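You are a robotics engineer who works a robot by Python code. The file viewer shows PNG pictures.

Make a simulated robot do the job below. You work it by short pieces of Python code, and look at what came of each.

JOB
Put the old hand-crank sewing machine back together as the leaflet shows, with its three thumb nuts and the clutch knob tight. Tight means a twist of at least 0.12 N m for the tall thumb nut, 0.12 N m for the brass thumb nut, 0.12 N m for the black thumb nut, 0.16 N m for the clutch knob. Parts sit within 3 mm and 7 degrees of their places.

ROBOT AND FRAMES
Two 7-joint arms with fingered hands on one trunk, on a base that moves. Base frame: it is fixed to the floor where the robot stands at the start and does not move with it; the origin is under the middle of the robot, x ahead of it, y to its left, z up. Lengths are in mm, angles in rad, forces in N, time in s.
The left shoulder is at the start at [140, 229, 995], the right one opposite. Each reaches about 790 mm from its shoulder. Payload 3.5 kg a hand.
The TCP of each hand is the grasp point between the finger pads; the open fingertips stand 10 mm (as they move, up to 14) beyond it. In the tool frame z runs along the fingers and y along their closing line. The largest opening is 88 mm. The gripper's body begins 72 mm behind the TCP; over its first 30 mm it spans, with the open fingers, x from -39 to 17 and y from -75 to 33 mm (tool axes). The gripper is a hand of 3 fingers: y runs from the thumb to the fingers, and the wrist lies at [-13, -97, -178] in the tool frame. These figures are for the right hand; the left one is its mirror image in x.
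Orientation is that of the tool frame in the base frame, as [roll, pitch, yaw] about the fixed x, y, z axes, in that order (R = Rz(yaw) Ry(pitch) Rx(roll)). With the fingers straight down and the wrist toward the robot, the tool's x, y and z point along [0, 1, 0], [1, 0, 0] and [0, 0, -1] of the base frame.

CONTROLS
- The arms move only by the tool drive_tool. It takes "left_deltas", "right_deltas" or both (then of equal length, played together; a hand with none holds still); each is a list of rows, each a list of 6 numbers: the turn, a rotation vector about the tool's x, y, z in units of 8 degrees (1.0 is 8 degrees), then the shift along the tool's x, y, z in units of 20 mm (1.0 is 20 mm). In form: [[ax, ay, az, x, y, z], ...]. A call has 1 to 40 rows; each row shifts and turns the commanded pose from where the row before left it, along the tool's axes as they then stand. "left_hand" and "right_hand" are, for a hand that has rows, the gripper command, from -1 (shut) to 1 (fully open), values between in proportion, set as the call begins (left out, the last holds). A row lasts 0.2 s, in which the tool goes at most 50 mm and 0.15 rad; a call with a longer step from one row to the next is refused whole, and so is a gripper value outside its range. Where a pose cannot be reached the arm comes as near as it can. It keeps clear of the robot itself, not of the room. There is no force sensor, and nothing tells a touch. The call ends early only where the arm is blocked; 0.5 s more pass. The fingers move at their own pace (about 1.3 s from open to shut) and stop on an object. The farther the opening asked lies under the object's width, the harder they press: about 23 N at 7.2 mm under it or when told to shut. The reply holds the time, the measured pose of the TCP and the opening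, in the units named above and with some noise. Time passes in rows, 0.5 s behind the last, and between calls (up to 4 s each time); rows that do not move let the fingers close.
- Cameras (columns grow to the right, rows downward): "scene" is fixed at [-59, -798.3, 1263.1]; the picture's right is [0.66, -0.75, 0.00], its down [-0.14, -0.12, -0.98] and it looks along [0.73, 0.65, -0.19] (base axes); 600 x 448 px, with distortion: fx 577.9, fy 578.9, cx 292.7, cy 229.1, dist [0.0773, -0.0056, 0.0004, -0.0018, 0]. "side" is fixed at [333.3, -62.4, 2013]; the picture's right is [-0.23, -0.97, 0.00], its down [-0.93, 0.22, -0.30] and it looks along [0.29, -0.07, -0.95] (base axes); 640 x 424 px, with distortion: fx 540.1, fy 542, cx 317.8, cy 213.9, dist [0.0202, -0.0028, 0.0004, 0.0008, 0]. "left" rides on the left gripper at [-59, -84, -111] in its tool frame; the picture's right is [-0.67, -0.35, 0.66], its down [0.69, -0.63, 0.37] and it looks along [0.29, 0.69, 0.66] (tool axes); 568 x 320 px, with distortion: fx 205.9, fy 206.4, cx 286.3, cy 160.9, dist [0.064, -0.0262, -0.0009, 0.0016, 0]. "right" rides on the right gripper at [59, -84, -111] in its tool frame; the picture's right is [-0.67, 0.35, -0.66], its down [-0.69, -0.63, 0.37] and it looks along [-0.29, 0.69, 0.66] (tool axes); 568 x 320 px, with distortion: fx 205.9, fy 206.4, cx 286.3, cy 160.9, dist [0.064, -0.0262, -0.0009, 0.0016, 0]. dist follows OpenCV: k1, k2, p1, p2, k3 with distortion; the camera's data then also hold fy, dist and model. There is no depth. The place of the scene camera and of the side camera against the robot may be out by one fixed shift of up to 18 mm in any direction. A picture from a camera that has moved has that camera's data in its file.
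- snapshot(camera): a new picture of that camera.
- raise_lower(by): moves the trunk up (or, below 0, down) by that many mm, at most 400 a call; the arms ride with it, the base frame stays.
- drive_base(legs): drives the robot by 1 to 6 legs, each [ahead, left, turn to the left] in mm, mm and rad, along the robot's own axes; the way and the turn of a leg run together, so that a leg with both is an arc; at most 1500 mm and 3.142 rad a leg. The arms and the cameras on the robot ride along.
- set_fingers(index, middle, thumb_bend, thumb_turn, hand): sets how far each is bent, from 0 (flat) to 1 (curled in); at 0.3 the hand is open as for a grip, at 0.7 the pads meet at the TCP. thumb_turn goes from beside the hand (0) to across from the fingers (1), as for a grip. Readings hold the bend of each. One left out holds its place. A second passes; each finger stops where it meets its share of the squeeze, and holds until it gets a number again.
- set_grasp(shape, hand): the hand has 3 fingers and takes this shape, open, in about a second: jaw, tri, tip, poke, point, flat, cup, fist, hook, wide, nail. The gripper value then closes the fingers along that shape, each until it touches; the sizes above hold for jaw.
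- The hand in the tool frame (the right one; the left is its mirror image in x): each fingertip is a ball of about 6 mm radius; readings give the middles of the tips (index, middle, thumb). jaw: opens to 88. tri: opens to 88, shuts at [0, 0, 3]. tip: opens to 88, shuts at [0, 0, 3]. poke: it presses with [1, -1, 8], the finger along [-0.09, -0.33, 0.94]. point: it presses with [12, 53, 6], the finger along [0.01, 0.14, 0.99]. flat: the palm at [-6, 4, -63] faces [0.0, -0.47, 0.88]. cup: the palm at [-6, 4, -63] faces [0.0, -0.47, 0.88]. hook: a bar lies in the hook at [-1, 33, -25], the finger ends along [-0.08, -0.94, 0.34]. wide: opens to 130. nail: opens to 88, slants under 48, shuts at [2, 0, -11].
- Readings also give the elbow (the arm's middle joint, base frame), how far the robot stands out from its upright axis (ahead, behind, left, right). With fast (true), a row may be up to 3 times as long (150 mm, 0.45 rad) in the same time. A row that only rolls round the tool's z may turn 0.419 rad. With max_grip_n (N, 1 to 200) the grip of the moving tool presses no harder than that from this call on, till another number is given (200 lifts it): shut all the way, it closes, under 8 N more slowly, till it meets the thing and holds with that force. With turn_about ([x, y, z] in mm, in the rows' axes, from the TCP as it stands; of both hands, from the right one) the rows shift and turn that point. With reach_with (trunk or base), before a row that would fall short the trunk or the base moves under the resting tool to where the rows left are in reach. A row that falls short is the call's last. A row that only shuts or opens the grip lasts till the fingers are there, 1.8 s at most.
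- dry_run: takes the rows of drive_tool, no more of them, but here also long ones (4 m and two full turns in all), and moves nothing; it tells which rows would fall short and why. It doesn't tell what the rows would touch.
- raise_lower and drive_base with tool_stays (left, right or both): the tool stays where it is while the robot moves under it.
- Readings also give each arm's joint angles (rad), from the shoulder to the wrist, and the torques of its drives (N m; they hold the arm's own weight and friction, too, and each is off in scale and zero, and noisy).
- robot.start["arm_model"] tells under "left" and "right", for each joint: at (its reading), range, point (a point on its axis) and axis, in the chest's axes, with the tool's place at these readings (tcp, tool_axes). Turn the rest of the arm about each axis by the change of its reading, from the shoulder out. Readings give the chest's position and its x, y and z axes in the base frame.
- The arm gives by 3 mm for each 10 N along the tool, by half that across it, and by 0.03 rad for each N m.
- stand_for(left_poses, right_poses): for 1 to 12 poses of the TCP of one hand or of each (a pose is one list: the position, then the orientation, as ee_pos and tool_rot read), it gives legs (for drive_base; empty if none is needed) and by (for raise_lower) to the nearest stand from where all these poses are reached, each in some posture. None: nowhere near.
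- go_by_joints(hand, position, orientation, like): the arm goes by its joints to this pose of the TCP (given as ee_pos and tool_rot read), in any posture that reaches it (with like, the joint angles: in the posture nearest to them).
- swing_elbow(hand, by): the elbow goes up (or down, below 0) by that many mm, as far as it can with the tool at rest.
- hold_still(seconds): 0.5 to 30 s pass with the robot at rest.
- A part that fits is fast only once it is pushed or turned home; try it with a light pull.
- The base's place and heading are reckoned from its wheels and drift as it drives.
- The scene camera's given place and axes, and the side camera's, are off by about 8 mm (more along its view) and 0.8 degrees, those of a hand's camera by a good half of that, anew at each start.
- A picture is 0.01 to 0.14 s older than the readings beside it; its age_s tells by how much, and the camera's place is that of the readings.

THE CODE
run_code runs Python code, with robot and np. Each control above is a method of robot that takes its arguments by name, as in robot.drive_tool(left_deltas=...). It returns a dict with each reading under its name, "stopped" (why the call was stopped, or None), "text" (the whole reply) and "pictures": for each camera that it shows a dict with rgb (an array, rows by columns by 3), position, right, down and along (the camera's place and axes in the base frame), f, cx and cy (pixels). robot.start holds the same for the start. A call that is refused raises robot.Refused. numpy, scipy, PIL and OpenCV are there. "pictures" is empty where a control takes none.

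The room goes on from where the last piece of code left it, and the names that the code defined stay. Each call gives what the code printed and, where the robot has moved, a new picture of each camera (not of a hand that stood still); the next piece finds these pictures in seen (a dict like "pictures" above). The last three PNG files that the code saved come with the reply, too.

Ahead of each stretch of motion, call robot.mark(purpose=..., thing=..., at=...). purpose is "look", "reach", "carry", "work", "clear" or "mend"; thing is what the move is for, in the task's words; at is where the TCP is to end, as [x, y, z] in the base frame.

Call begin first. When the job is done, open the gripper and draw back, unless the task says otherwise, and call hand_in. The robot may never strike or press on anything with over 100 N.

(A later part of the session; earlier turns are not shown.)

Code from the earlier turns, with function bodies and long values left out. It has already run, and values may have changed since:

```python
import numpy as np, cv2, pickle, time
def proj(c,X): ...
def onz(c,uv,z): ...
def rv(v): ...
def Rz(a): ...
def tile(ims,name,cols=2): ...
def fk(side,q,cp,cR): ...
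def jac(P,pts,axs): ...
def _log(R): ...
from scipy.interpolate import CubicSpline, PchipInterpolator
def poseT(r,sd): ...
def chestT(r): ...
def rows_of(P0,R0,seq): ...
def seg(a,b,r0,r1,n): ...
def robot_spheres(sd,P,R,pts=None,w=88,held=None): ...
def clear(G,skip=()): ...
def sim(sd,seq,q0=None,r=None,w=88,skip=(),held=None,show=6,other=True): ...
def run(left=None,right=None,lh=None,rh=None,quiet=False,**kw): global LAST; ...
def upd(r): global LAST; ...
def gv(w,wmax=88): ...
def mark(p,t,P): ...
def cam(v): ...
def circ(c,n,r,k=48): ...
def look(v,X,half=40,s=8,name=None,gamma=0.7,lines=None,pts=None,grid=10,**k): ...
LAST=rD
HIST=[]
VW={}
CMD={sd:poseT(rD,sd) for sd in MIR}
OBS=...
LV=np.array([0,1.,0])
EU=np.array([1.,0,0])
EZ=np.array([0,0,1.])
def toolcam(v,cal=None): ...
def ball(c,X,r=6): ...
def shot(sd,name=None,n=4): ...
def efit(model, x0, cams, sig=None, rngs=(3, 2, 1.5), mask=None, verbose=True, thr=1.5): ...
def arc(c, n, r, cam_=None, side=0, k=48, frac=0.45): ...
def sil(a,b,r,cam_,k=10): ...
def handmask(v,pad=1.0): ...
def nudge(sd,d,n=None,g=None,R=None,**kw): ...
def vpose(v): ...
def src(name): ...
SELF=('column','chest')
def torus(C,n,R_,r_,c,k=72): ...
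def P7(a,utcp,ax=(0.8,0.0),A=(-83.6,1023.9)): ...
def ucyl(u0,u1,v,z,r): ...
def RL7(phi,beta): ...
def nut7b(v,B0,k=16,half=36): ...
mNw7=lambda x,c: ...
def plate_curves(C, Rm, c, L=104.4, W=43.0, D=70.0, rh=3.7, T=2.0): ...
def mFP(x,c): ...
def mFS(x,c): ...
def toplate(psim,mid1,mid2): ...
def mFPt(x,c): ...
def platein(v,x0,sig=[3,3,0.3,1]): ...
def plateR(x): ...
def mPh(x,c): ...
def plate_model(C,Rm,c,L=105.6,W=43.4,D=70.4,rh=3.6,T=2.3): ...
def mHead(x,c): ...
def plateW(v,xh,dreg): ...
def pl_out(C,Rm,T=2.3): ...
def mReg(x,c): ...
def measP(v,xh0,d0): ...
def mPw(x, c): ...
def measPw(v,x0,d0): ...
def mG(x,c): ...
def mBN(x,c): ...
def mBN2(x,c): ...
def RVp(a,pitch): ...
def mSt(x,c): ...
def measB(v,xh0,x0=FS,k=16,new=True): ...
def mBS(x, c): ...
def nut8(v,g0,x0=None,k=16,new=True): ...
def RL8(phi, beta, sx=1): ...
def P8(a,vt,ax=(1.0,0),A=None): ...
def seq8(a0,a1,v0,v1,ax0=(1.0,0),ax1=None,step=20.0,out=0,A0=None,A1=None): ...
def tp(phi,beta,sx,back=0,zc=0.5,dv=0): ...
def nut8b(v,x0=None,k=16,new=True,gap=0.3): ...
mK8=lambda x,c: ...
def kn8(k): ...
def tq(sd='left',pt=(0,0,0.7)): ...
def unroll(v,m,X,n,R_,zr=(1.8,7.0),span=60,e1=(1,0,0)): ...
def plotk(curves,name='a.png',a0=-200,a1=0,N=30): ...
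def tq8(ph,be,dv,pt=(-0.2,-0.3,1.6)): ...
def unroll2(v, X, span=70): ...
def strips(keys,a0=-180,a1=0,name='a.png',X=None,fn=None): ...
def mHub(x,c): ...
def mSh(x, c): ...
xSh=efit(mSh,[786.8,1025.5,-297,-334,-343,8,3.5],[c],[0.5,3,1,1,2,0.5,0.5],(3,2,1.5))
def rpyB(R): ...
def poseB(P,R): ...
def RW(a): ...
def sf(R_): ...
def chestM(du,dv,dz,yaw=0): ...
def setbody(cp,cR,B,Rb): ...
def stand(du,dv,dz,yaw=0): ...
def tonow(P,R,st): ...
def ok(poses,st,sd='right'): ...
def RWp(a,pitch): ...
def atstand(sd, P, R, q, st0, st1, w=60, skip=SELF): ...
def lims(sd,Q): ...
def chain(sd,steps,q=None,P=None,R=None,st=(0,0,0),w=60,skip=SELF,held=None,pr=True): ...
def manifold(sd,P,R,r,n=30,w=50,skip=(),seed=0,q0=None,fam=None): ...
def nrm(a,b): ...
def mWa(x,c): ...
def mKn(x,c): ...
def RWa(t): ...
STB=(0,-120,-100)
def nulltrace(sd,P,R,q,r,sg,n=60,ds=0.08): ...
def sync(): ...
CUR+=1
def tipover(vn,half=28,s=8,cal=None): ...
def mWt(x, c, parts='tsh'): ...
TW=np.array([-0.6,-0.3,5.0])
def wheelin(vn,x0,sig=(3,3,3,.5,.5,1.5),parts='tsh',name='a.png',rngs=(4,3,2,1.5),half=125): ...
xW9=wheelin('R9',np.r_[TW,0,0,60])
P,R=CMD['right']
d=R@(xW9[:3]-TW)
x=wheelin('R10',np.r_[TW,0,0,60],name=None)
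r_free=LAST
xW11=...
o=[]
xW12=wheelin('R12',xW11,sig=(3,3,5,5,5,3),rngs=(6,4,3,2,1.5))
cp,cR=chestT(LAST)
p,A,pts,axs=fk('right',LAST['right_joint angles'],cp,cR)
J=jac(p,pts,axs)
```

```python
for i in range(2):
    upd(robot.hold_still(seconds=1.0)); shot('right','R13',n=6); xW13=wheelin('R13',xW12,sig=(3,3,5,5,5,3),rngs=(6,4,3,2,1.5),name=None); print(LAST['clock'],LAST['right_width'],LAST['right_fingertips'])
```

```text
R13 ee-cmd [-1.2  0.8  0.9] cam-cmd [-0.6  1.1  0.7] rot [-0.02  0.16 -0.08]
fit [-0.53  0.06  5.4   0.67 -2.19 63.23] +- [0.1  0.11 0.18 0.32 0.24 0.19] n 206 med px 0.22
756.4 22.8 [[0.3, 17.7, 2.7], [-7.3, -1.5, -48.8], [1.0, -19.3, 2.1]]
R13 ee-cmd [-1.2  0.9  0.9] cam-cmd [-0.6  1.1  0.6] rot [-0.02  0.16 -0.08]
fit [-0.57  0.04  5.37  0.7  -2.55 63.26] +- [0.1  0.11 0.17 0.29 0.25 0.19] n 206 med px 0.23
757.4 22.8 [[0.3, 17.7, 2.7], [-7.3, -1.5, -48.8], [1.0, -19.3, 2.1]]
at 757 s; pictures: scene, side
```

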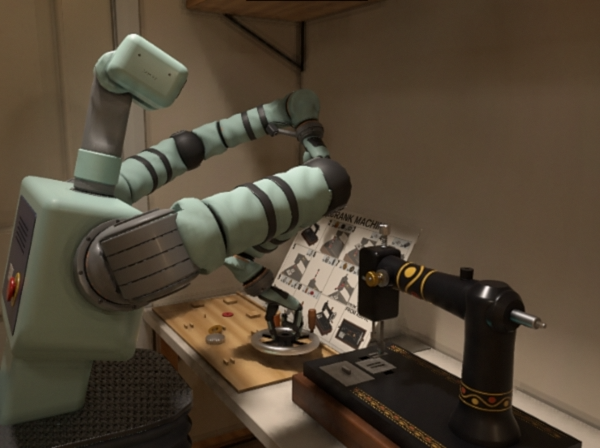

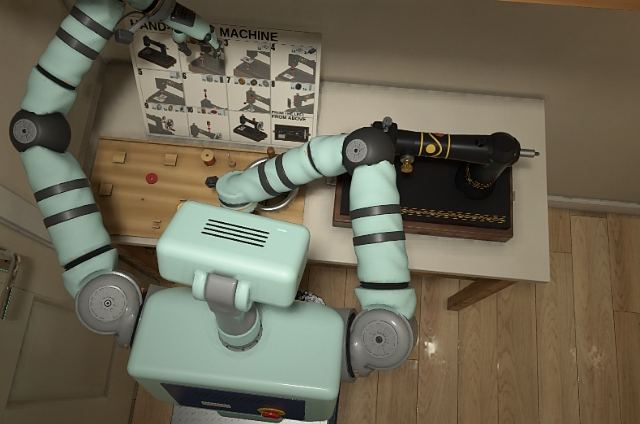

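```python
def RYP(yaw,pitch): return Rz(yaw)@RWp(0,pitch)
print(np.degrees(_log(RYP(60,90)@CMD['right'][1].T)))
hd=np.array([np.cos(np.radians(63.2)),np.sin(np.radians(63.2))])
HW=np.vstack([np.c_[circ([0,0,5.4],EZ,62,24)[:-1],np.full(24,8.)],seg([*(hd*60),-3],[*(hd*60),-45],8,8.5,5),[[0,0,14,14]]])
def ypath(P0,y0,p0,wps,v=28,w=5.0):
    # waypoints (P,yaw,pitch): smooth in all five numbers
    X=np.array([[*P0,y0,p0]]+[[*p,y,q] for p,y,q in wps],float); D=np.diff(X,axis=0)
    d=np.maximum(np.linalg.norm(D[:,:3],axis=1)/v,np.linalg.norm(D[:,3:],axis=1)/w); t=np.r_[0,np.cumsum(d)]; f=PchipInterpolator(t,X)
    n=int(np.ceil(t[-1]))+3; st=np.ones(n); st[[0,-1]]=0.25; st[[1,-2]]=0.55; st[[2,-3]]=0.85; s=np.clip(np.cumsum(st)/st.sum()*t[-1],0,t[-1])
    return [(x[:3],RYP(x[3],x[4])) for x in f(s)]
Pn=CMD['right'][0]; y0=60-0.7*-1
print(np.degrees(_log(RYP(60.7,90)@CMD['right'][1].T)))
def evalcarry(w1,w2,stB=STB,show=0):
    sync_=stand(3,144,-100); s1=ypath(Pn,60.7,90,w1); q,wo,Q1=sim('right',s1,r=LAST,w=30,skip=SELF+('table',),held=HW,show=show,other=bool(show)); c1=min(x[0] for x in wo.values())
    P,R=s1[-1]; cm=1e9
    for f in (0.33,0.66,1.0):
        st=(3+(stB[0]-3)*f,144+(stB[1]-144)*f,-100); P1,q1,pts,cl=atstand('right',P,R,q,(3,144,-100),st,30)
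        cm=min(cm,min(clear(robot_spheres('right',P1,R,pts,30,HW),SELF).values()))
    r=stand(*stB); s2=ypath(P1,w1[-1][1],w1[-1][2],w2); q2,wo,Q2=sim('right',s2,q0=q1,r=r,w=30,skip=SELF,held=HW,show=show,other=False); c2=min(x[0] for k,x in wo.items() if k[1]!='shaft')
    if show: print(lims('right',Q1),lims('right',Q2),'clear',round(c1),round(cm),round(c2),'step',np.abs(np.diff(Q1,axis=0)).max().round(2),np.abs(np.diff(Q2,axis=0)).max().round(2))
    return s1,s2,Q1,Q2
for w1,w2 in [([((745,195,930),60.7,90),((725,150,1100),60.7,90),((730,20,1190),60.7,90)],[((760,-370,1170),45,60),((785,-420,1080),15,20),((786.7,-392,1024.5),0,0)]),
              ([((745,195,930),60.7,90),((725,150,1100),60.7,80),((720,0,1190),55,55)],[((740,-370,1170),35,30),((780,-420,1080),12,8),((786.7,-392,1024.5),0,0)]),
              ([((745,195,930),60.7,90),((715,150,1090),60.7,90),((680,0,1150),55,70)],[((690,-390,1120),40,40),((760,-425,1060),15,12),((786.7,-392,1024.5),0,0)])]:
    evalcarry(w1,w2,show=3)
sync()
```

```text
[ 0.   0.  -0.7]
[ 0.  0. -0.]
right 19 rows ikerr 0.1 q [ 2.76  1.2  -1.71  1.95 -2.03  2.12 -2.21] elbow [ 524. -204. 1329.] | held/lip 36@0, held/pin 44@0, held/stand 45@0
right 25 rows ikerr 0.1 q [ 1.89  1.69 -1.83  1.59 -0.75  1.52 -2.1 ] elbow [ 494. -595. 1180.] | held/shaft 21@24, tips/shaft 42@24, fingers/shaft 48@24
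[0.21 0.75 0.76 0.56 0.43 0.75 0.79] [0.22 0.88 0.65 0.55 0.84 0.59 0.42] clear 36 82 54 step 0.08 0.11
right 20 rows ikerr 0.1 q [ 2.58  1.25 -1.68  1.63 -1.74  2.32 -2.49] elbow [ 547. -223. 1298.] | held/lip 36@0, held/pin 44@0, held/stand 44@0
right 19 rows ikerr 0.2 q [ 1.85  1.69 -1.78  1.59 -0.76  1.53 -2.09] elbow [ 493. -596. 1177.] | held/shaft 21@18, tips/shaft 42@18, fingers/shaft 48@18
[0.39 0.75 0.76 0.57 0.43 0.54 0.51] [0.41 0.88 0.76 0.87 1.13 0.42 0.39] clear 36 58 54 step 0.11 0.15
right 19 rows ikerr 0.2 q [ 2.62  1.36 -1.62  2.03 -1.82  2.19 -2.16] elbow [ 523. -246. 1294.] | held/lip 36@0, held/pin 44@0, held/stand 45@0
right 22 rows ikerr 0.1 q [ 1.92  1.68 -1.87  1.59 -0.74  1.52 -2.1 ] elbow [ 494. -594. 1182.] | held/shaft 21@21, tips/shaft 42@21, fingers/shaft 48@21
[0.35 0.75 0.76 0.48 0.43 0.68 0.84] [0.37 0.88 0.69 0.47 1.05 0.57 0.51] clear 36 61 54 step 0.11 0.11
base [304.5 179.4   0. ] head -1.57 chest [ 347.4  181.2 1078.5] pitch 13.4
left [ 895.   327.2 1110.9] [ 1.97  1.03 -1.21  1.11 -1.46  1.86  1.64] [ 663.  544. 1188.] 40.3
right [745.4 203.3 829. ] [ 2.08  0.33 -1.81  1.87 -2.44  1.81 -1.2 ] [ 690.   -2. 1162.] 22.8
at 757 s; pictures: none, as the robot has not moved
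```

```python
Pn=CMD['right'][0]; w1=[((745,195,930),60.7,90),((715,150,1090),60.7,90),((690,10,1160),55,72)]
s1=ypath(Pn,60.7,90,w1,v=26); sim('right',s1,w=30,skip=SELF+('table',),held=HW,show=4)
t=robot.dry_run(right_deltas=rows_of(*CMD['right'],s1))['text'].split('\n')[0]; print(t)
if 'every row is in reach' in t:
    run(right=s1); shot('right','R14',n=6); xW14=wheelin('R14',xW13,sig=(3,3,5,8,8,3),rngs=(7,5,3,2,1.5)); print(LAST['right_fingertips'])
```

```text
right 20 rows ikerr 0.1 q [ 2.65  1.3  -1.63  1.98 -1.84  2.19 -2.17] elbow [ 528. -232. 1303.] | held/lip 37@0, held/pin 44@0, held/stand 45@0, held/chock3 46@0
every row is in reach
NOTE ["right joints allow a turn about the tool's z of: [1.571, -1.047]"]
right P [ 690.3    7.  1158.8] err [ 0.3 -3.  -1.2] rot [ 0.4 -0.1  0.2] w 22.7 q [ 2.63  1.32 -1.6   2.   -1.84  2.2  -2.16] elb [ 526. -236. 1300.] stop None
R14 ee-cmd [ 0.3 -3.  -1.2] cam-cmd [ 1.5 -2.5 -1.2] rot [ 0.44 -0.02  0.15]
fit [-0.75  0.38  5.9   1.16 -4.77 63.47] +- [0.13 0.14 0.23 0.36 0.35 0.25] n 208 med px 0.33
[[0.3, 17.7, 2.7], [-7.3, -1.5, -48.8], [1.0, -19.3, 2.1]]
at 762 s; pictures: scene, right, side, a.png
```

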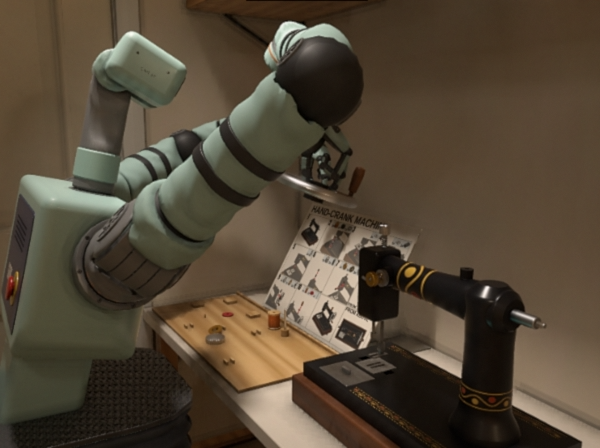

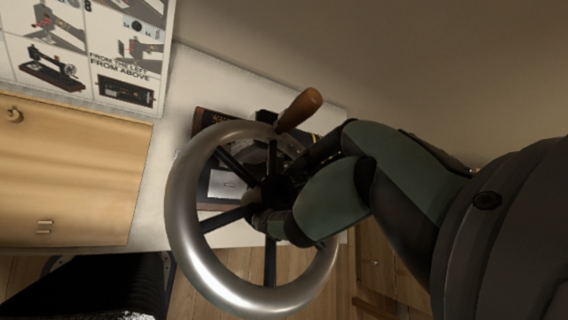

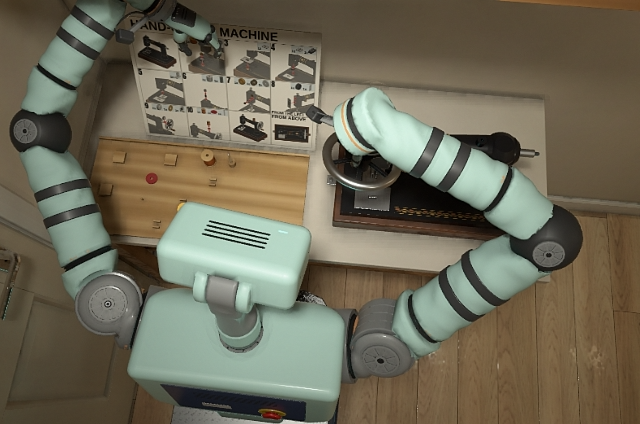

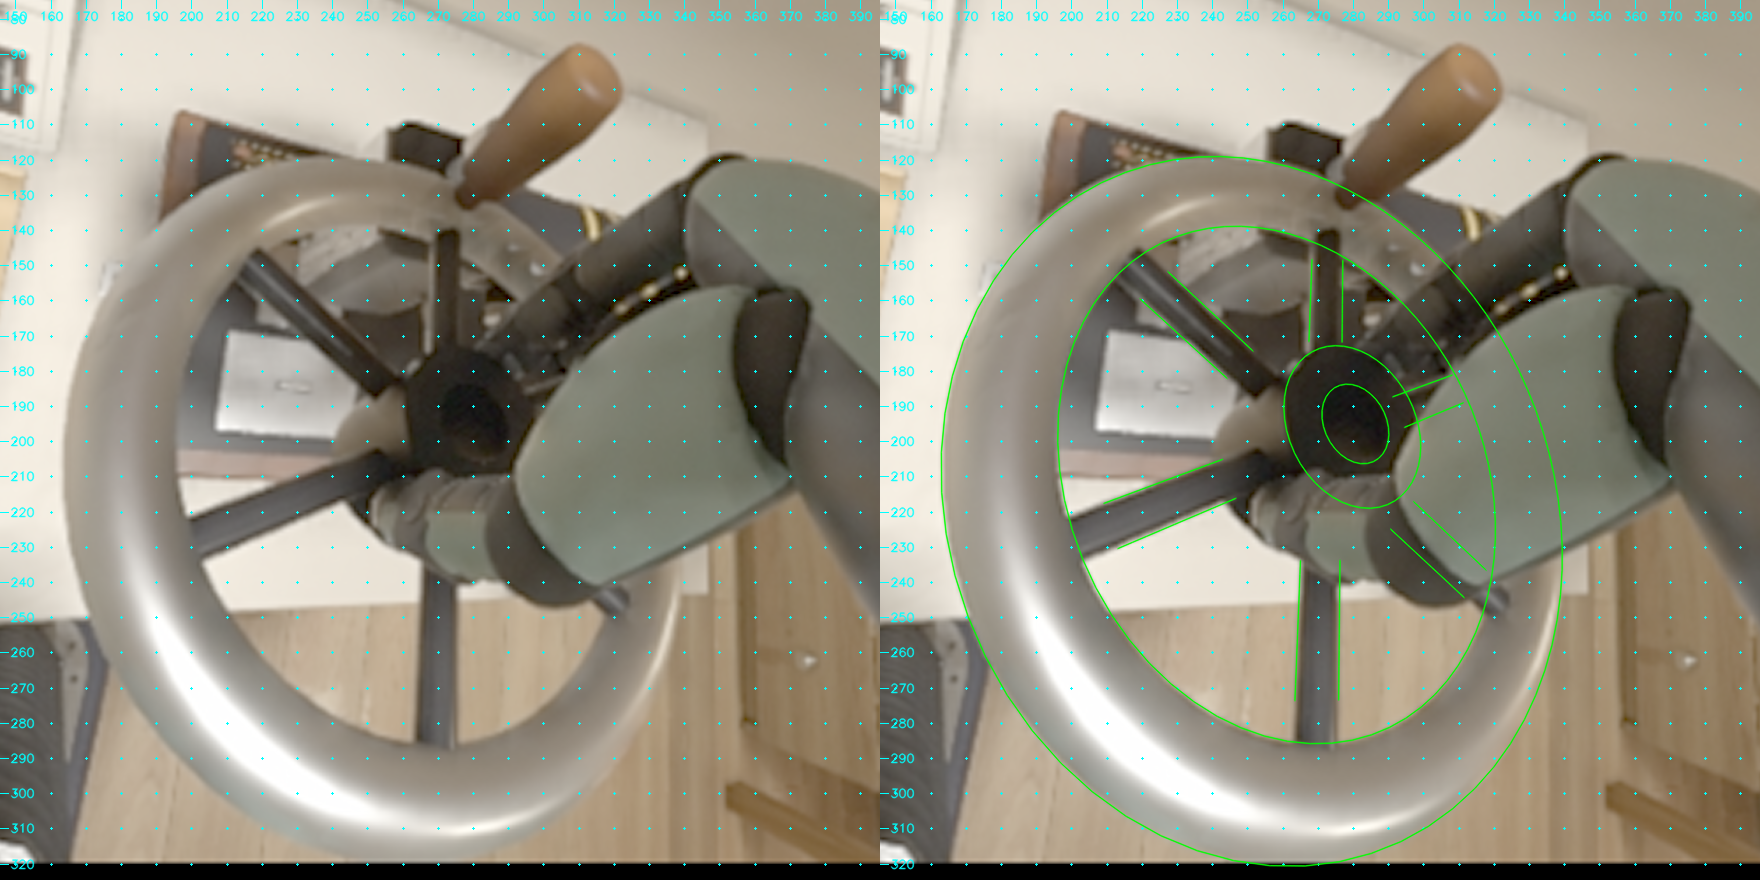

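```python
shot('left','L128'); Rc=CMD['right'][1]; e0=CMD['right'][0]-poseT(LAST,'right')[0]; h0=LAST['robot x, y, heading'][2]
r=upd(robot.drive_base(legs=[[0,-264,0]])); CUR+=1; print(r['text'].split('clock')[0]); sync()
shot('right','R15',n=6); xW15=wheelin('R15',xW14,sig=(3,3,5,8,8,3),rngs=(7,5,3,2,1.5)); shot('left','L129')
print(np.degrees(_log(CMD['right'][1]@Rc.T)))
```

```text
L128 ee-cmd [-0.3 -1.8  1.3] cam-cmd [-0.3 -1.4 -0.4] rot [0.02 0.02 0.09]

base [302.2 -86.4   0. ] head -1.68 chest [ 341.3  -90.5 1081. ] pitch 13.2
left [ 890.7   54.8 1111.5] [ 1.96  1.02 -1.21  1.1  -1.46  1.86  1.64] [ 657.  277. 1193.] 40.3
right [ 683.9 -262.9 1158.8] [ 2.63  1.32 -1.6   2.   -1.84  2.2  -2.16] [ 522. -506. 1306.] 22.7
R15 ee-cmd [0. 0. 0.] cam-cmd [ 0.6 -1.3  0.3] rot [ 0.03  0.13 -0.04]
fit [-0.68  0.5   5.9   1.22 -4.99 63.37] +- [0.12 0.13 0.19 0.33 0.28 0.25] n 208 med px 0.27
L129 ee-cmd [0. 0. 0.] cam-cmd [-0.3  0.4 -1.4] rot [ 0.12  0.13 -0.08]
[ 0.54 -0.13 -0.07]
at 765 s; pictures: scene, right, left, side, a.png
```

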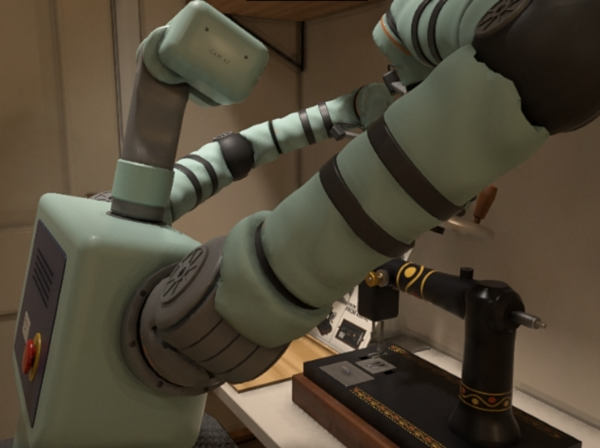

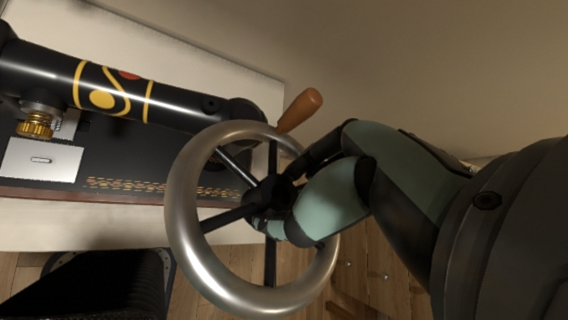

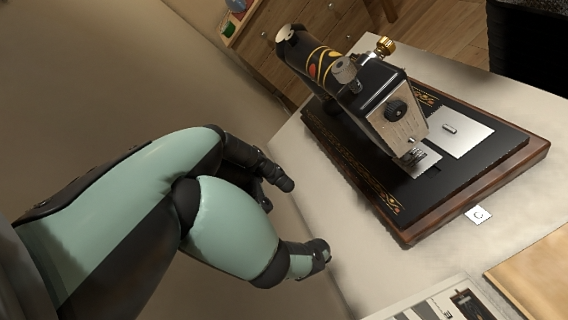

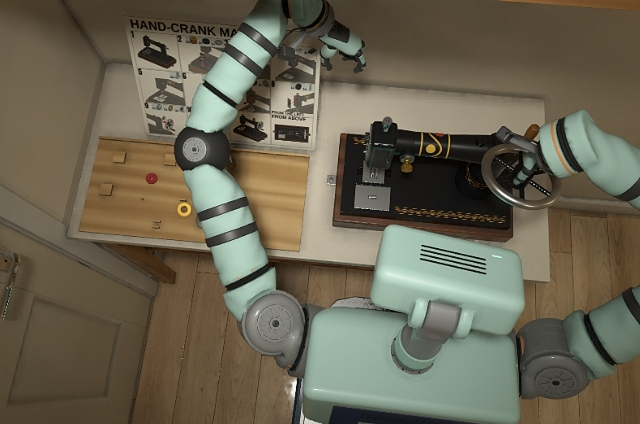

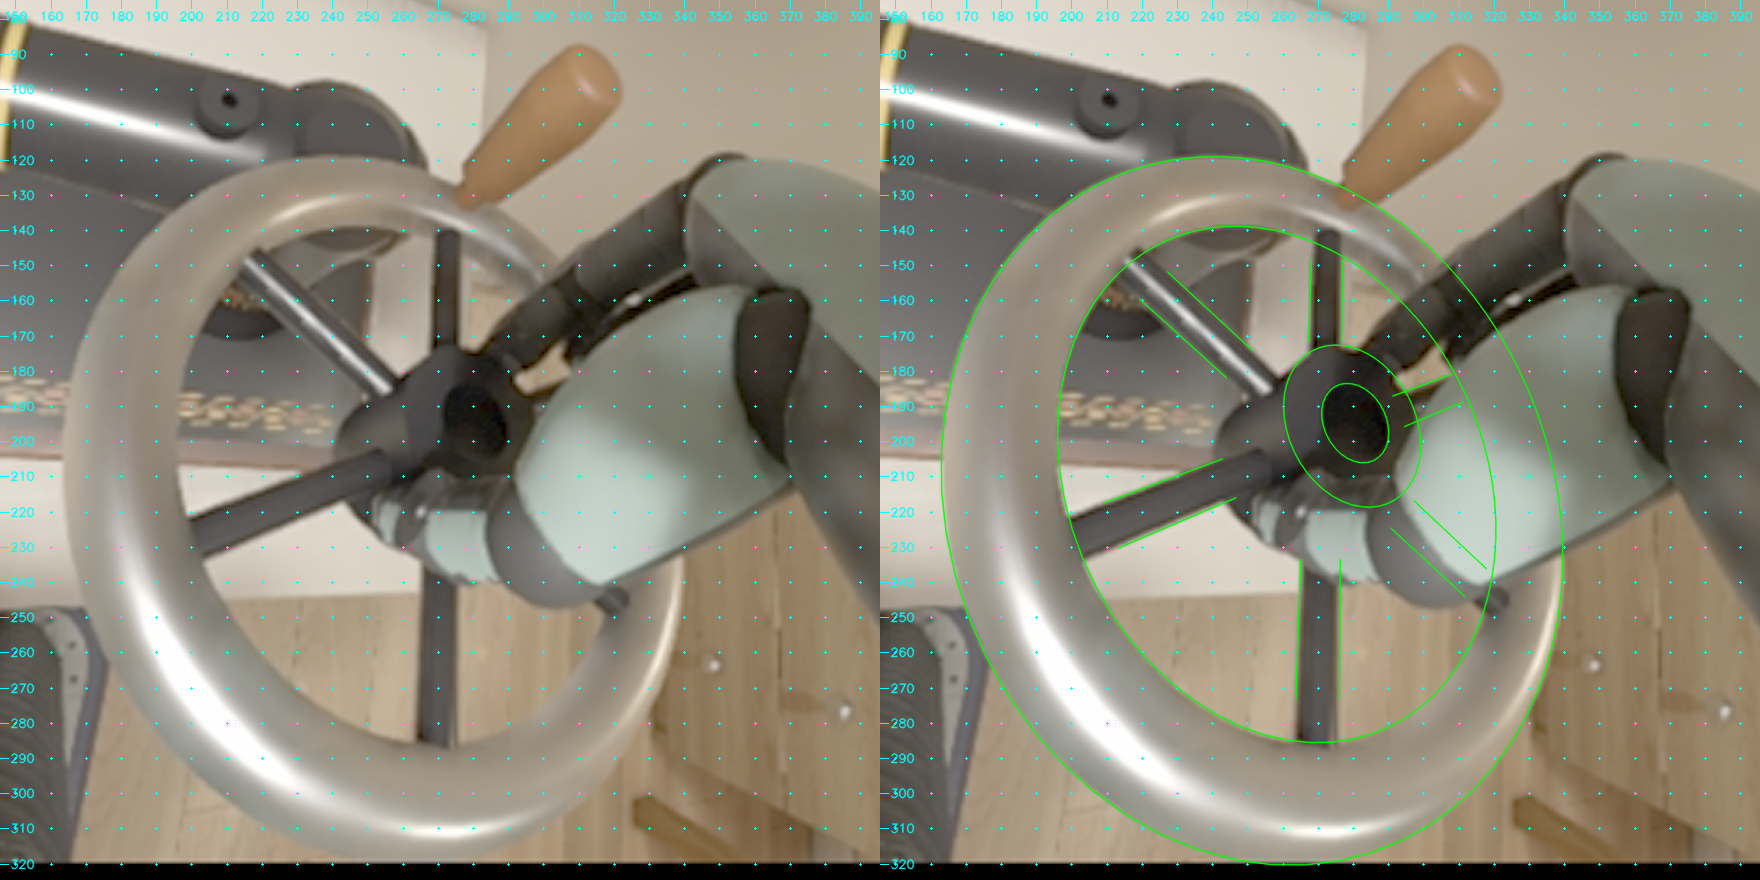

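```python
c=cam('R15'); print('boss',onz(c,np.array([210.7,103.]),1065.5))
L=[circ([786.7,-220.4,1065.5],EZ,8.5),circ([795,-35.6,1094.6],EZ,8),circ([786.8,-1,1034],LV,9),circ([727.7,-85,1024],EU,11)]
a=look(c,[786.7,-160,1040],130,3.4,lines=L,gamma=0.55); c=cam('L129'); b=look(c,[786.7,-60,1040],100,4.4,lines=L,gamma=0.55); tile([a,b],'a.png')
print(xSh); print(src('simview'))
```

```text
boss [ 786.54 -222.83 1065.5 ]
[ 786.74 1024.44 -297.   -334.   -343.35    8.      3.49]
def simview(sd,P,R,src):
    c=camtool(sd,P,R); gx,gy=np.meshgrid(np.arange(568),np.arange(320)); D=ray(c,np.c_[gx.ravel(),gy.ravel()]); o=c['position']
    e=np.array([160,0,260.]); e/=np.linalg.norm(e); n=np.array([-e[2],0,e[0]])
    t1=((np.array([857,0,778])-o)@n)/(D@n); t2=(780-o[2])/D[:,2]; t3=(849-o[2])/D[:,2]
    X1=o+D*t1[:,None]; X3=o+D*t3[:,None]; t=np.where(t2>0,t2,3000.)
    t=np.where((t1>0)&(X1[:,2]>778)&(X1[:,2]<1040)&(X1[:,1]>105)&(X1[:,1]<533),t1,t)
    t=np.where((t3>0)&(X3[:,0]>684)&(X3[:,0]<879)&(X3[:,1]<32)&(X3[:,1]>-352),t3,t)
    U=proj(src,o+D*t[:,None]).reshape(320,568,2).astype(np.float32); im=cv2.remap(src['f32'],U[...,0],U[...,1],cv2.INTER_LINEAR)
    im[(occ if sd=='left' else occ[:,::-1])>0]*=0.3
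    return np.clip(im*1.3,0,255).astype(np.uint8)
at 765 s; pictures: a.png
```

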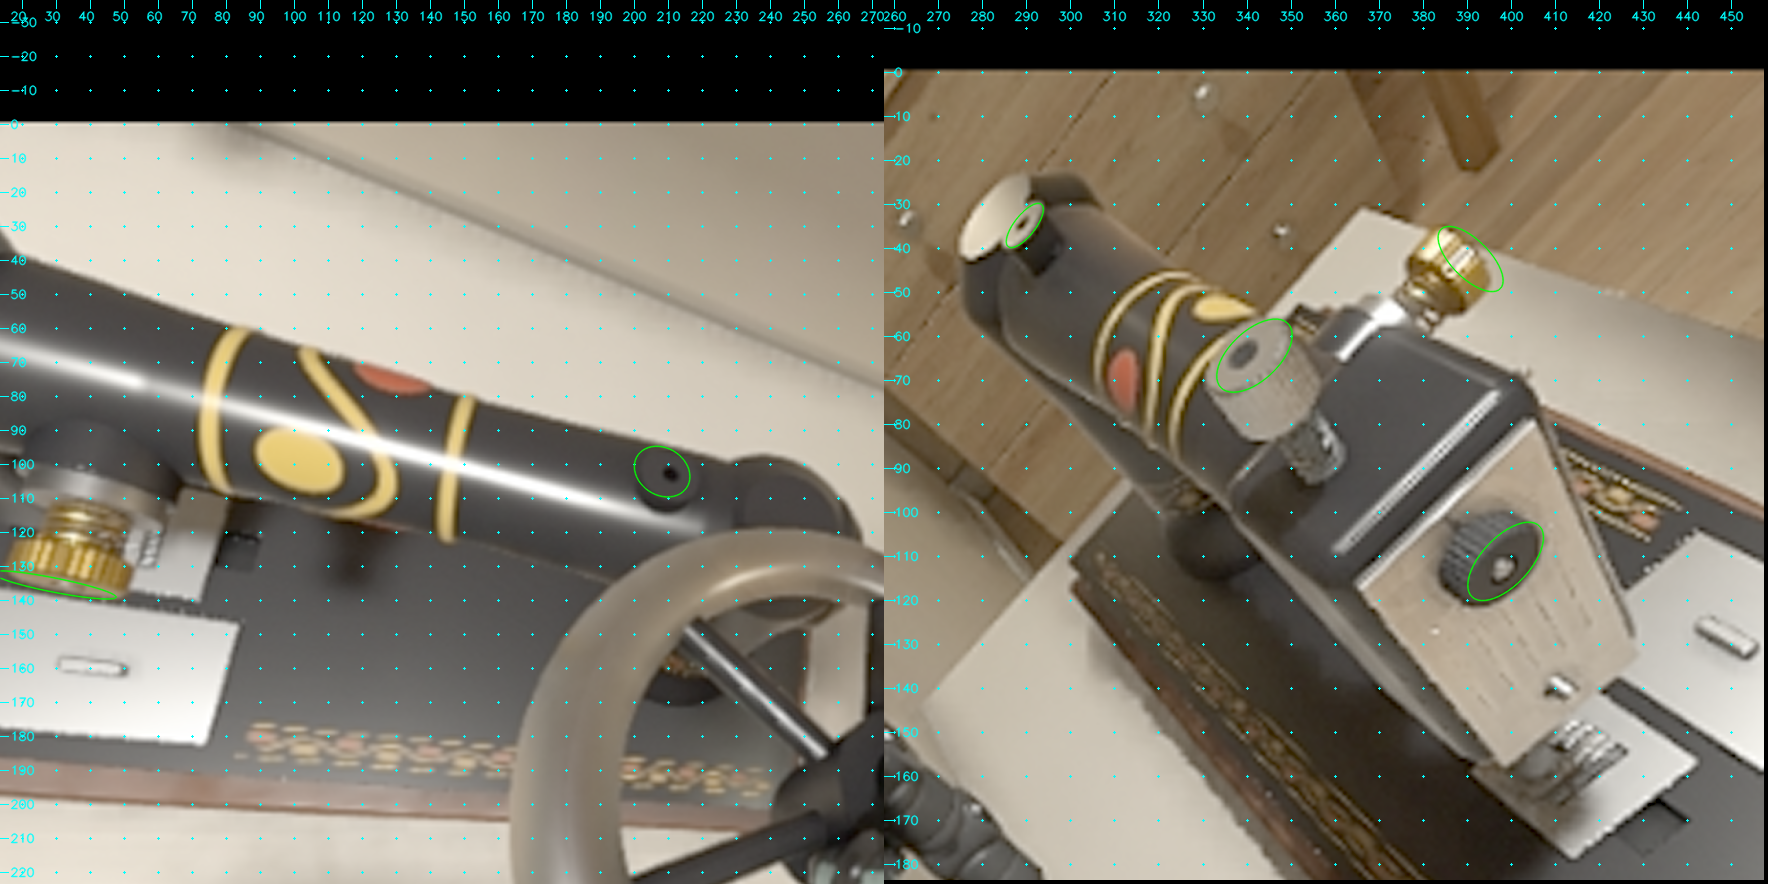

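```python
OFF=np.array([0,-2.4,0.]); AX=np.array([786.7,0,1024.45])+OFF*[1,0,1]
Pn=CMD['right'][0]; Q=rv(np.radians([xW15[3],xW15[4],0]))
s2=ypath(Pn,55,72,[((695,-390,1120),40,42),((760,-425,1060),15,12),((786.7,-394,1024.5),0,0)],v=22,w=4.5)
n=len(s2); E=CMD['right'][1]@RYP(55,72).T; e=_log(E)
s2=[(P,rv(e*(1-(i+1)/n))@R@rv(-_log(Q)*(i+1)/n)) for i,(P,R) in enumerate(s2)]
Rf=s2[-1][1]; print(Rf@Q@EZ)
sim('right',s2,w=30,skip=SELF,held=HW,show=5)
t=robot.dry_run(right_deltas=rows_of(*CMD['right'],s2))['text'].split('\n')[0]; print(t)
if 'every row is in reach' in t:
    run(right=s2); shot('right','R16',n=10); xW16=wheelin('R16',xW15,sig=(3,3,5,8,8,3),rngs=(7,5,3,2,1.5)); print(LAST['right_fingertips'])
```

```text
[ 0.  1. -0.]
right 24 rows ikerr 0.1 q [ 1.93  1.72 -1.85  1.65 -0.75  1.42 -1.96] elbow [ 478. -603. 1178.] | held/shaft 23@23, tips/shaft 44@23, fingers/shaft 50@23, held/pillar 56@23, held/marm 58@23
every row is in reach
NOTE ["right joints allow a turn about the tool's z of: [1.396, -0.873]"]
right P [ 787.7 -393.8 1022.9] err [ 1.   0.2 -1.6] rot [-0.1  0.2  0. ] w 23.0 q [ 1.88  1.74 -1.78  1.67 -0.77  1.43 -1.95] elb [ 475. -602. 1177.] stop None
R16 ee-cmd [ 1.   0.2 -1.6] cam-cmd [ 1.3 -0.2  0.4] rot [0.12 0.2  0.14]
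fit [-0.86  1.99  5.7   1.77 -3.88 63.65] +- [0.12 0.14 0.2  0.33 0.31 0.21] n 204 med px 0.30
[[0.0, 19.2, 4.9], [-7.3, -1.5, -48.8], [0.1, -16.8, 2.2]]
at 770 s; pictures: scene, right, side, a.png
```

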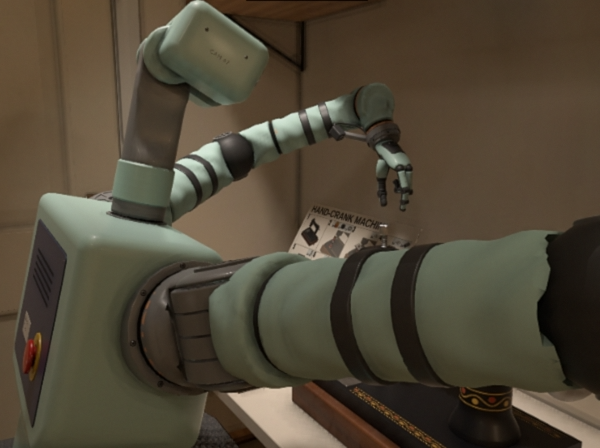

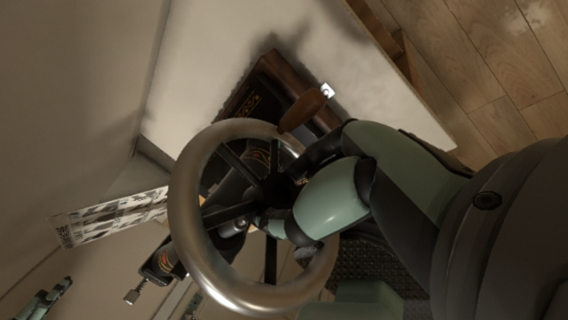

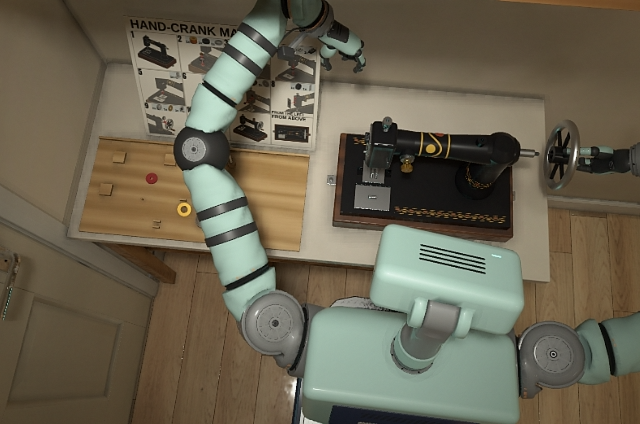

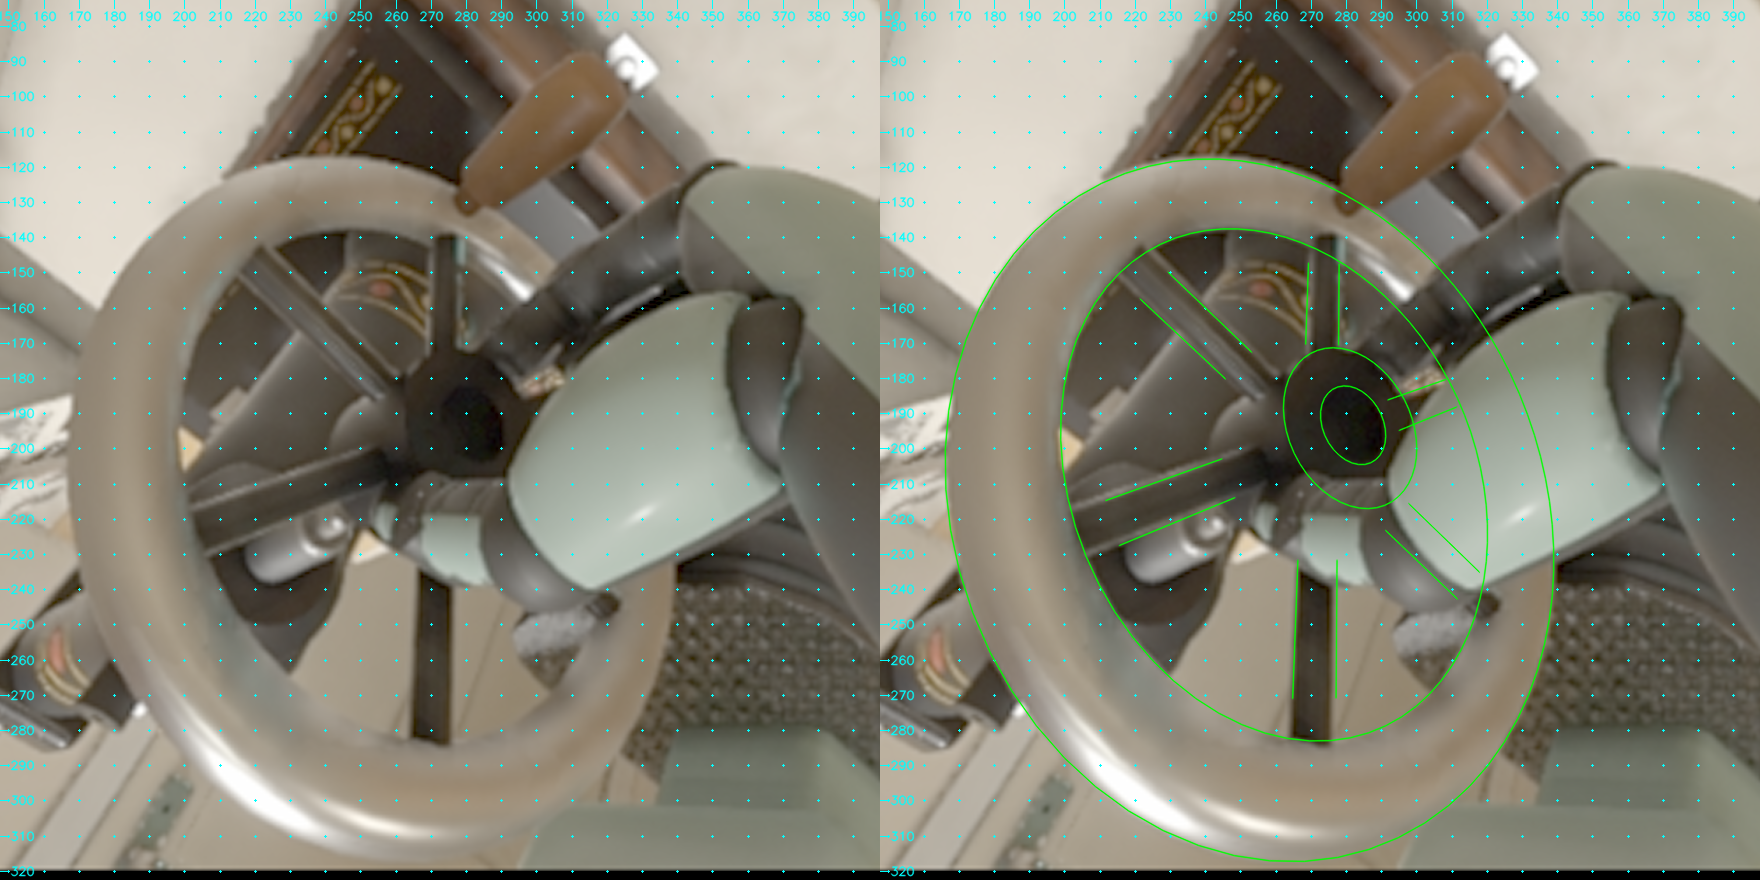

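```python
shot('side','S12',n=12)
def wheelW(vn,x):
    P,R=vpose(vn); n=R@rv(np.radians([x[3],x[4],0]))@EZ; C=P+R@x[:3]; return C,n
C,n=wheelW('R16',xW16); print('wheel centre',C,'n',n,np.degrees([n[0],n[2]]),'lead',C+n*17.4)
def wheelmask(vn,x,pad=1.0):
    c=toolcam(vn); m=handmask(vn,1.1).copy(); Q=rv(np.radians([x[3],x[4],0])); n=Q@EZ; C=np.array(x[:3])
    def cap(a,b,r):
        pts=np.vstack([proj(c,ball(c,a,r)),proj(c,ball(c,b,r))]); cv2.fillConvexPoly(m,cv2.convexHull(np.round(pts).astype(np.int32)),1)
    for k in range(6):
        a=np.radians(x[5]+60*k); e=Q@np.array([np.cos(a),np.sin(a),0]); cap(C+e*17,C+e*58,3.83+pad*0.6)
    K=circ(C,n,62,36)
    for i in range(36): cap(K[i],K[i+1],8+pad)
    pts=np.vstack([proj(c,circ(C+n*17.4,n,17+pad*0.7)),proj(c,circ(C-n*12,n,17+pad))]); cv2.fillConvexPoly(m,cv2.convexHull(np.round(pts).astype(np.int32)),1)
    return m
def mShW(x,c):
    # x: u, dv, z of the shaft
    a=lambda v:np.array([x[0],v+x[1],x[2]]); n=np.array([0,-1.,0])
    return sil(a(-297.5),a(-333),8,c,16)+[arc(a(-297),n,8,c,1,frac=0.45),circ(a(-343.2),n,3.3,20)]
c=cam('R16'); c['mask']=wheelmask('R16',xW16)
xs=efit(mShW,[786.7,-2.4,1024.45],[c],[3,3,1],(3,2,1.5))
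a=look(c,[786.7,-322,1024],26,16,gamma=0.55); b=look(c,[786.7,-322,1024],26,16,gamma=0.55,lines=mShW(xs,c)+[circ([xs[0],-334+xs[1],xs[2]],LV,7.5),circ(C+n*17.4,n,17)]); tile([a,b],'a.png')
c=cam('S12'); L=mShW([786.7,0,1024.45],c)+torus(C-OFF,n,62.09,8,c)+[circ(C-OFF+n*17.4,n,17),circ(C-OFF-n*12,n,17)]
tile([look(c,[786.7,-365,1024],48,9,gamma=0.6),look(c,[786.7,-365,1024],48,9,gamma=0.6,lines=L)],'b.png')
```

```text
wheel centre [ 787.48 -388.26 1021.82] n [0.02 1.   0.01] [0.97 0.67] lead [ 787.77 -370.87 1022.02]
fit [ 784.96   -2.   1024.28] +- [0.46 1.66 0.66] n 41 med px 0.12
at 770 s; pictures: a.png, b.png
```

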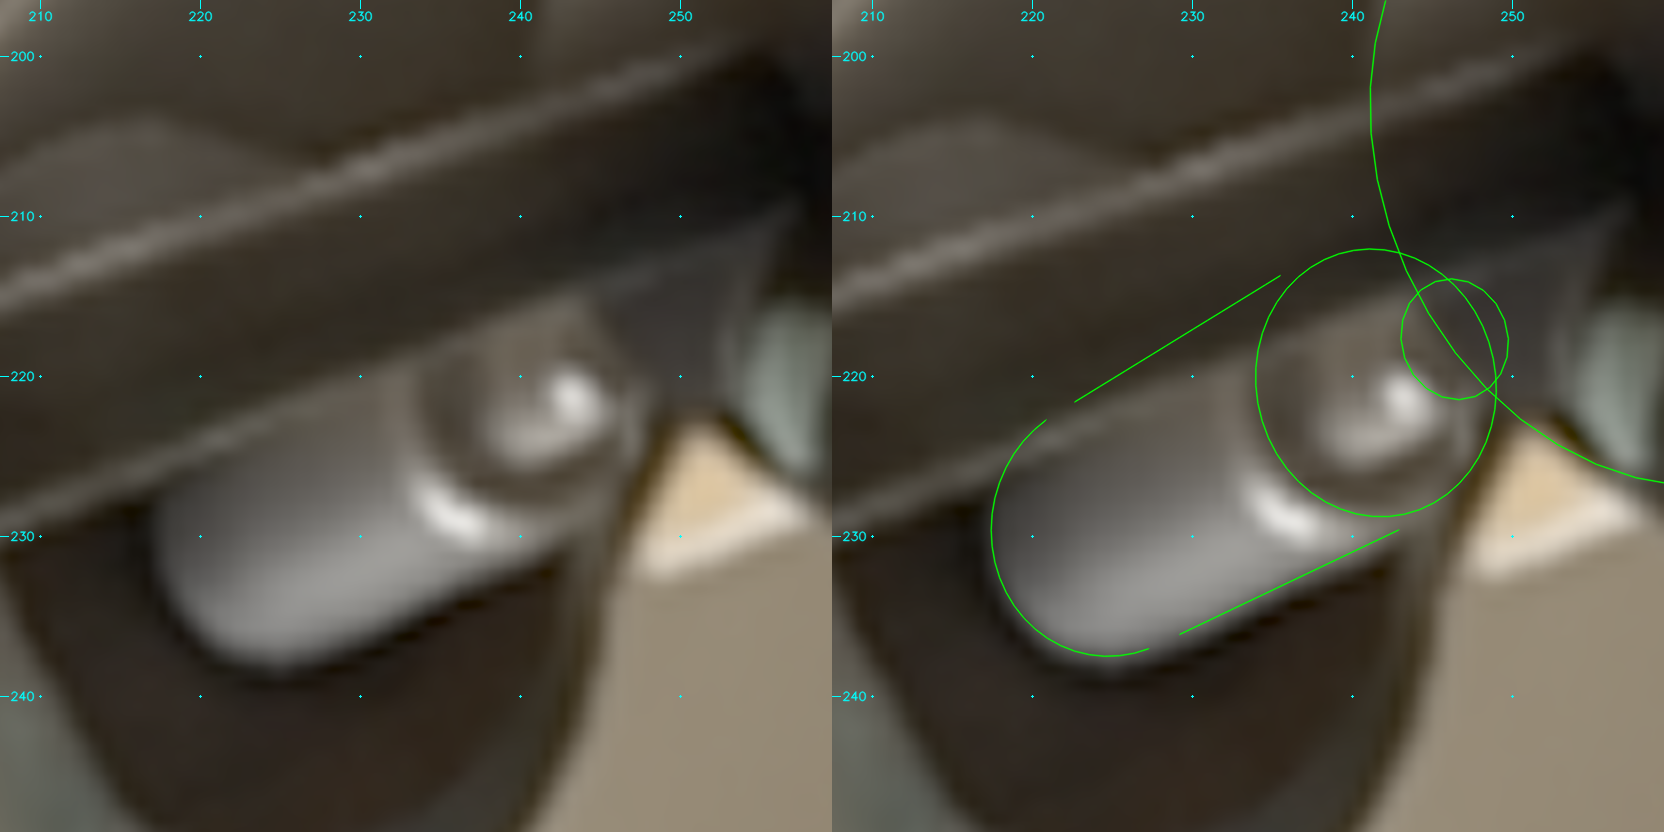

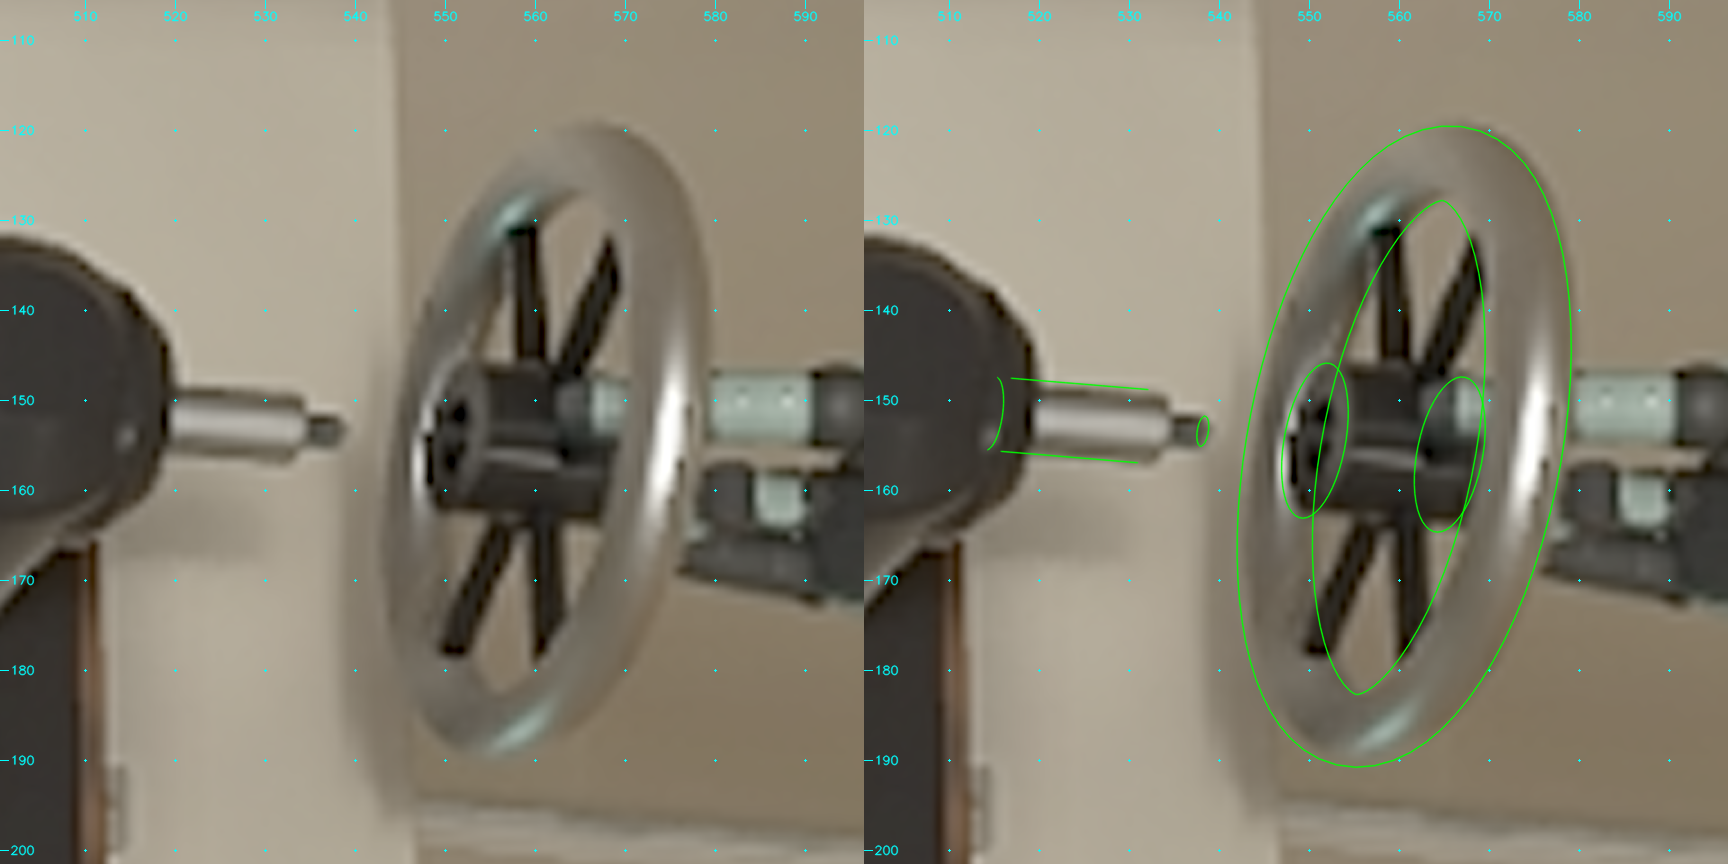

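```python
def mHubS(x,c,tor=True):
    # x: leading face centre (3), slopes du/dv, dz/dv (deg)
    n=np.array([np.radians(x[3]),1,np.radians(x[4])]); n/=np.linalg.norm(n); A=np.array(x[:3]); Cc=A-n*17.4
    o=sil(A-n*1,A-n*12,17,c,10)+sil(A-n*23,A-n*29,17,c,5)
    if tor: o+=torus(Cc,n,62.09,7.99,c)[:1]
    return o
def mShS(x,c):
    a=lambda v:np.array([x[0],v+x[1],x[2]]); return sil(a(-308),a(-332),8,c,12)+sil(a(-336),a(-342.5),3.5,c,4)+[arc(a(-333.5),LV,8,c,1,frac=0.3),arc(a(-343.3),LV,3.5,c,1,frac=0.3)]
c=cam('S12'); xsS=efit(mShS,[786.7,0,1024.45],[c],[3,3,.01],(2,1.5))
A=C+n*17.4-OFF
xh1=efit(lambda x,c:mHubS(x,c,False),[*A,0.97,0.67],[c],[3,.01,.01,.01,.01],(2,1.5))
def mSpk(x,c,ang):
    n=np.array([np.radians(x[3]),1,np.radians(x[4])]); n/=np.linalg.norm(n); Cc=np.array(x[:3])-n*17.4; o=[]
    for e in ang: e=e-n*(e@n); o+=sil(Cc+e*26,Cc+e*48,3.83,c,10)
    return o
P,R=vpose('R16'); Q=rv(np.radians([xW16[3],xW16[4],0])); ES=[R@Q@np.array([np.cos(np.radians(xW16[5]+60*k)),np.sin(np.radians(xW16[5]+60*k)),0]) for k in range(6)]; print(np.round(ES,2))
m=lambda x,c:mHubS(x,c,False)+mSpk(x,c,[e for e in ES if abs(e[0])>0.3])
xh2=efit(m,xh1,[c],[3,3,.01,2,2],(2,1.5))
tile([look(c,[786.7,-365,1024],36,12,gamma=0.6,lines=mShS(xsS,c)+m(xh2,c))],'a.png',1)
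dirS=c['position']-A; kS=-dirS[0]/dirS[2]; print('k',kS)
s1=(xh1[0]+ -(-kS)*xh1[2]*1)-(xsS[0]+kS*xsS[2]); 
ch=cam('R16'); dh=ch['position']-np.array([xs[0],0,xs[2]]); lat=np.array([dh[2],-dh[0]]); lat/=np.linalg.norm(lat); Ah=C+n*17.4
s2=lat@np.array([Ah[0]-xs[0],Ah[2]-xs[2]]); print(s1,s2,lat,'=> du,dz',np.linalg.solve([[1,kS],lat],[s1,s2]),' hand only',Ah[0]-xs[0],Ah[2]-xs[2])
```

```text
fit [ 786.25    0.51 1024.45] +- [0.34 0.27 0.01] n 80 med px 0.11
fit [ 789.1  -368.47 1022.02    0.97    0.67] +- [0.45 0.01 0.01 0.01 0.01] n 28 med px 0.19
[[ 0.44  0.   -0.9 ]
 [-0.56  0.02 -0.83]
 [-1.    0.02  0.07]
 [-0.44 -0.    0.9 ]
 [ 0.56 -0.02  0.83]
 [ 1.   -0.02 -0.07]]
fit [ 789.39 -370.29 1022.02    0.91    0.05] +- [0.35 0.25 0.01 0.52 0.62] n 148 med px 0.19
k 0.4728438436085408
1.704923684451387 3.556636474089112 [ 0.87 -0.49] => du,dz [ 2.79 -2.3 ]  hand only 2.812144421492917 -2.261460788769682
at 770 s; pictures: a.png
```

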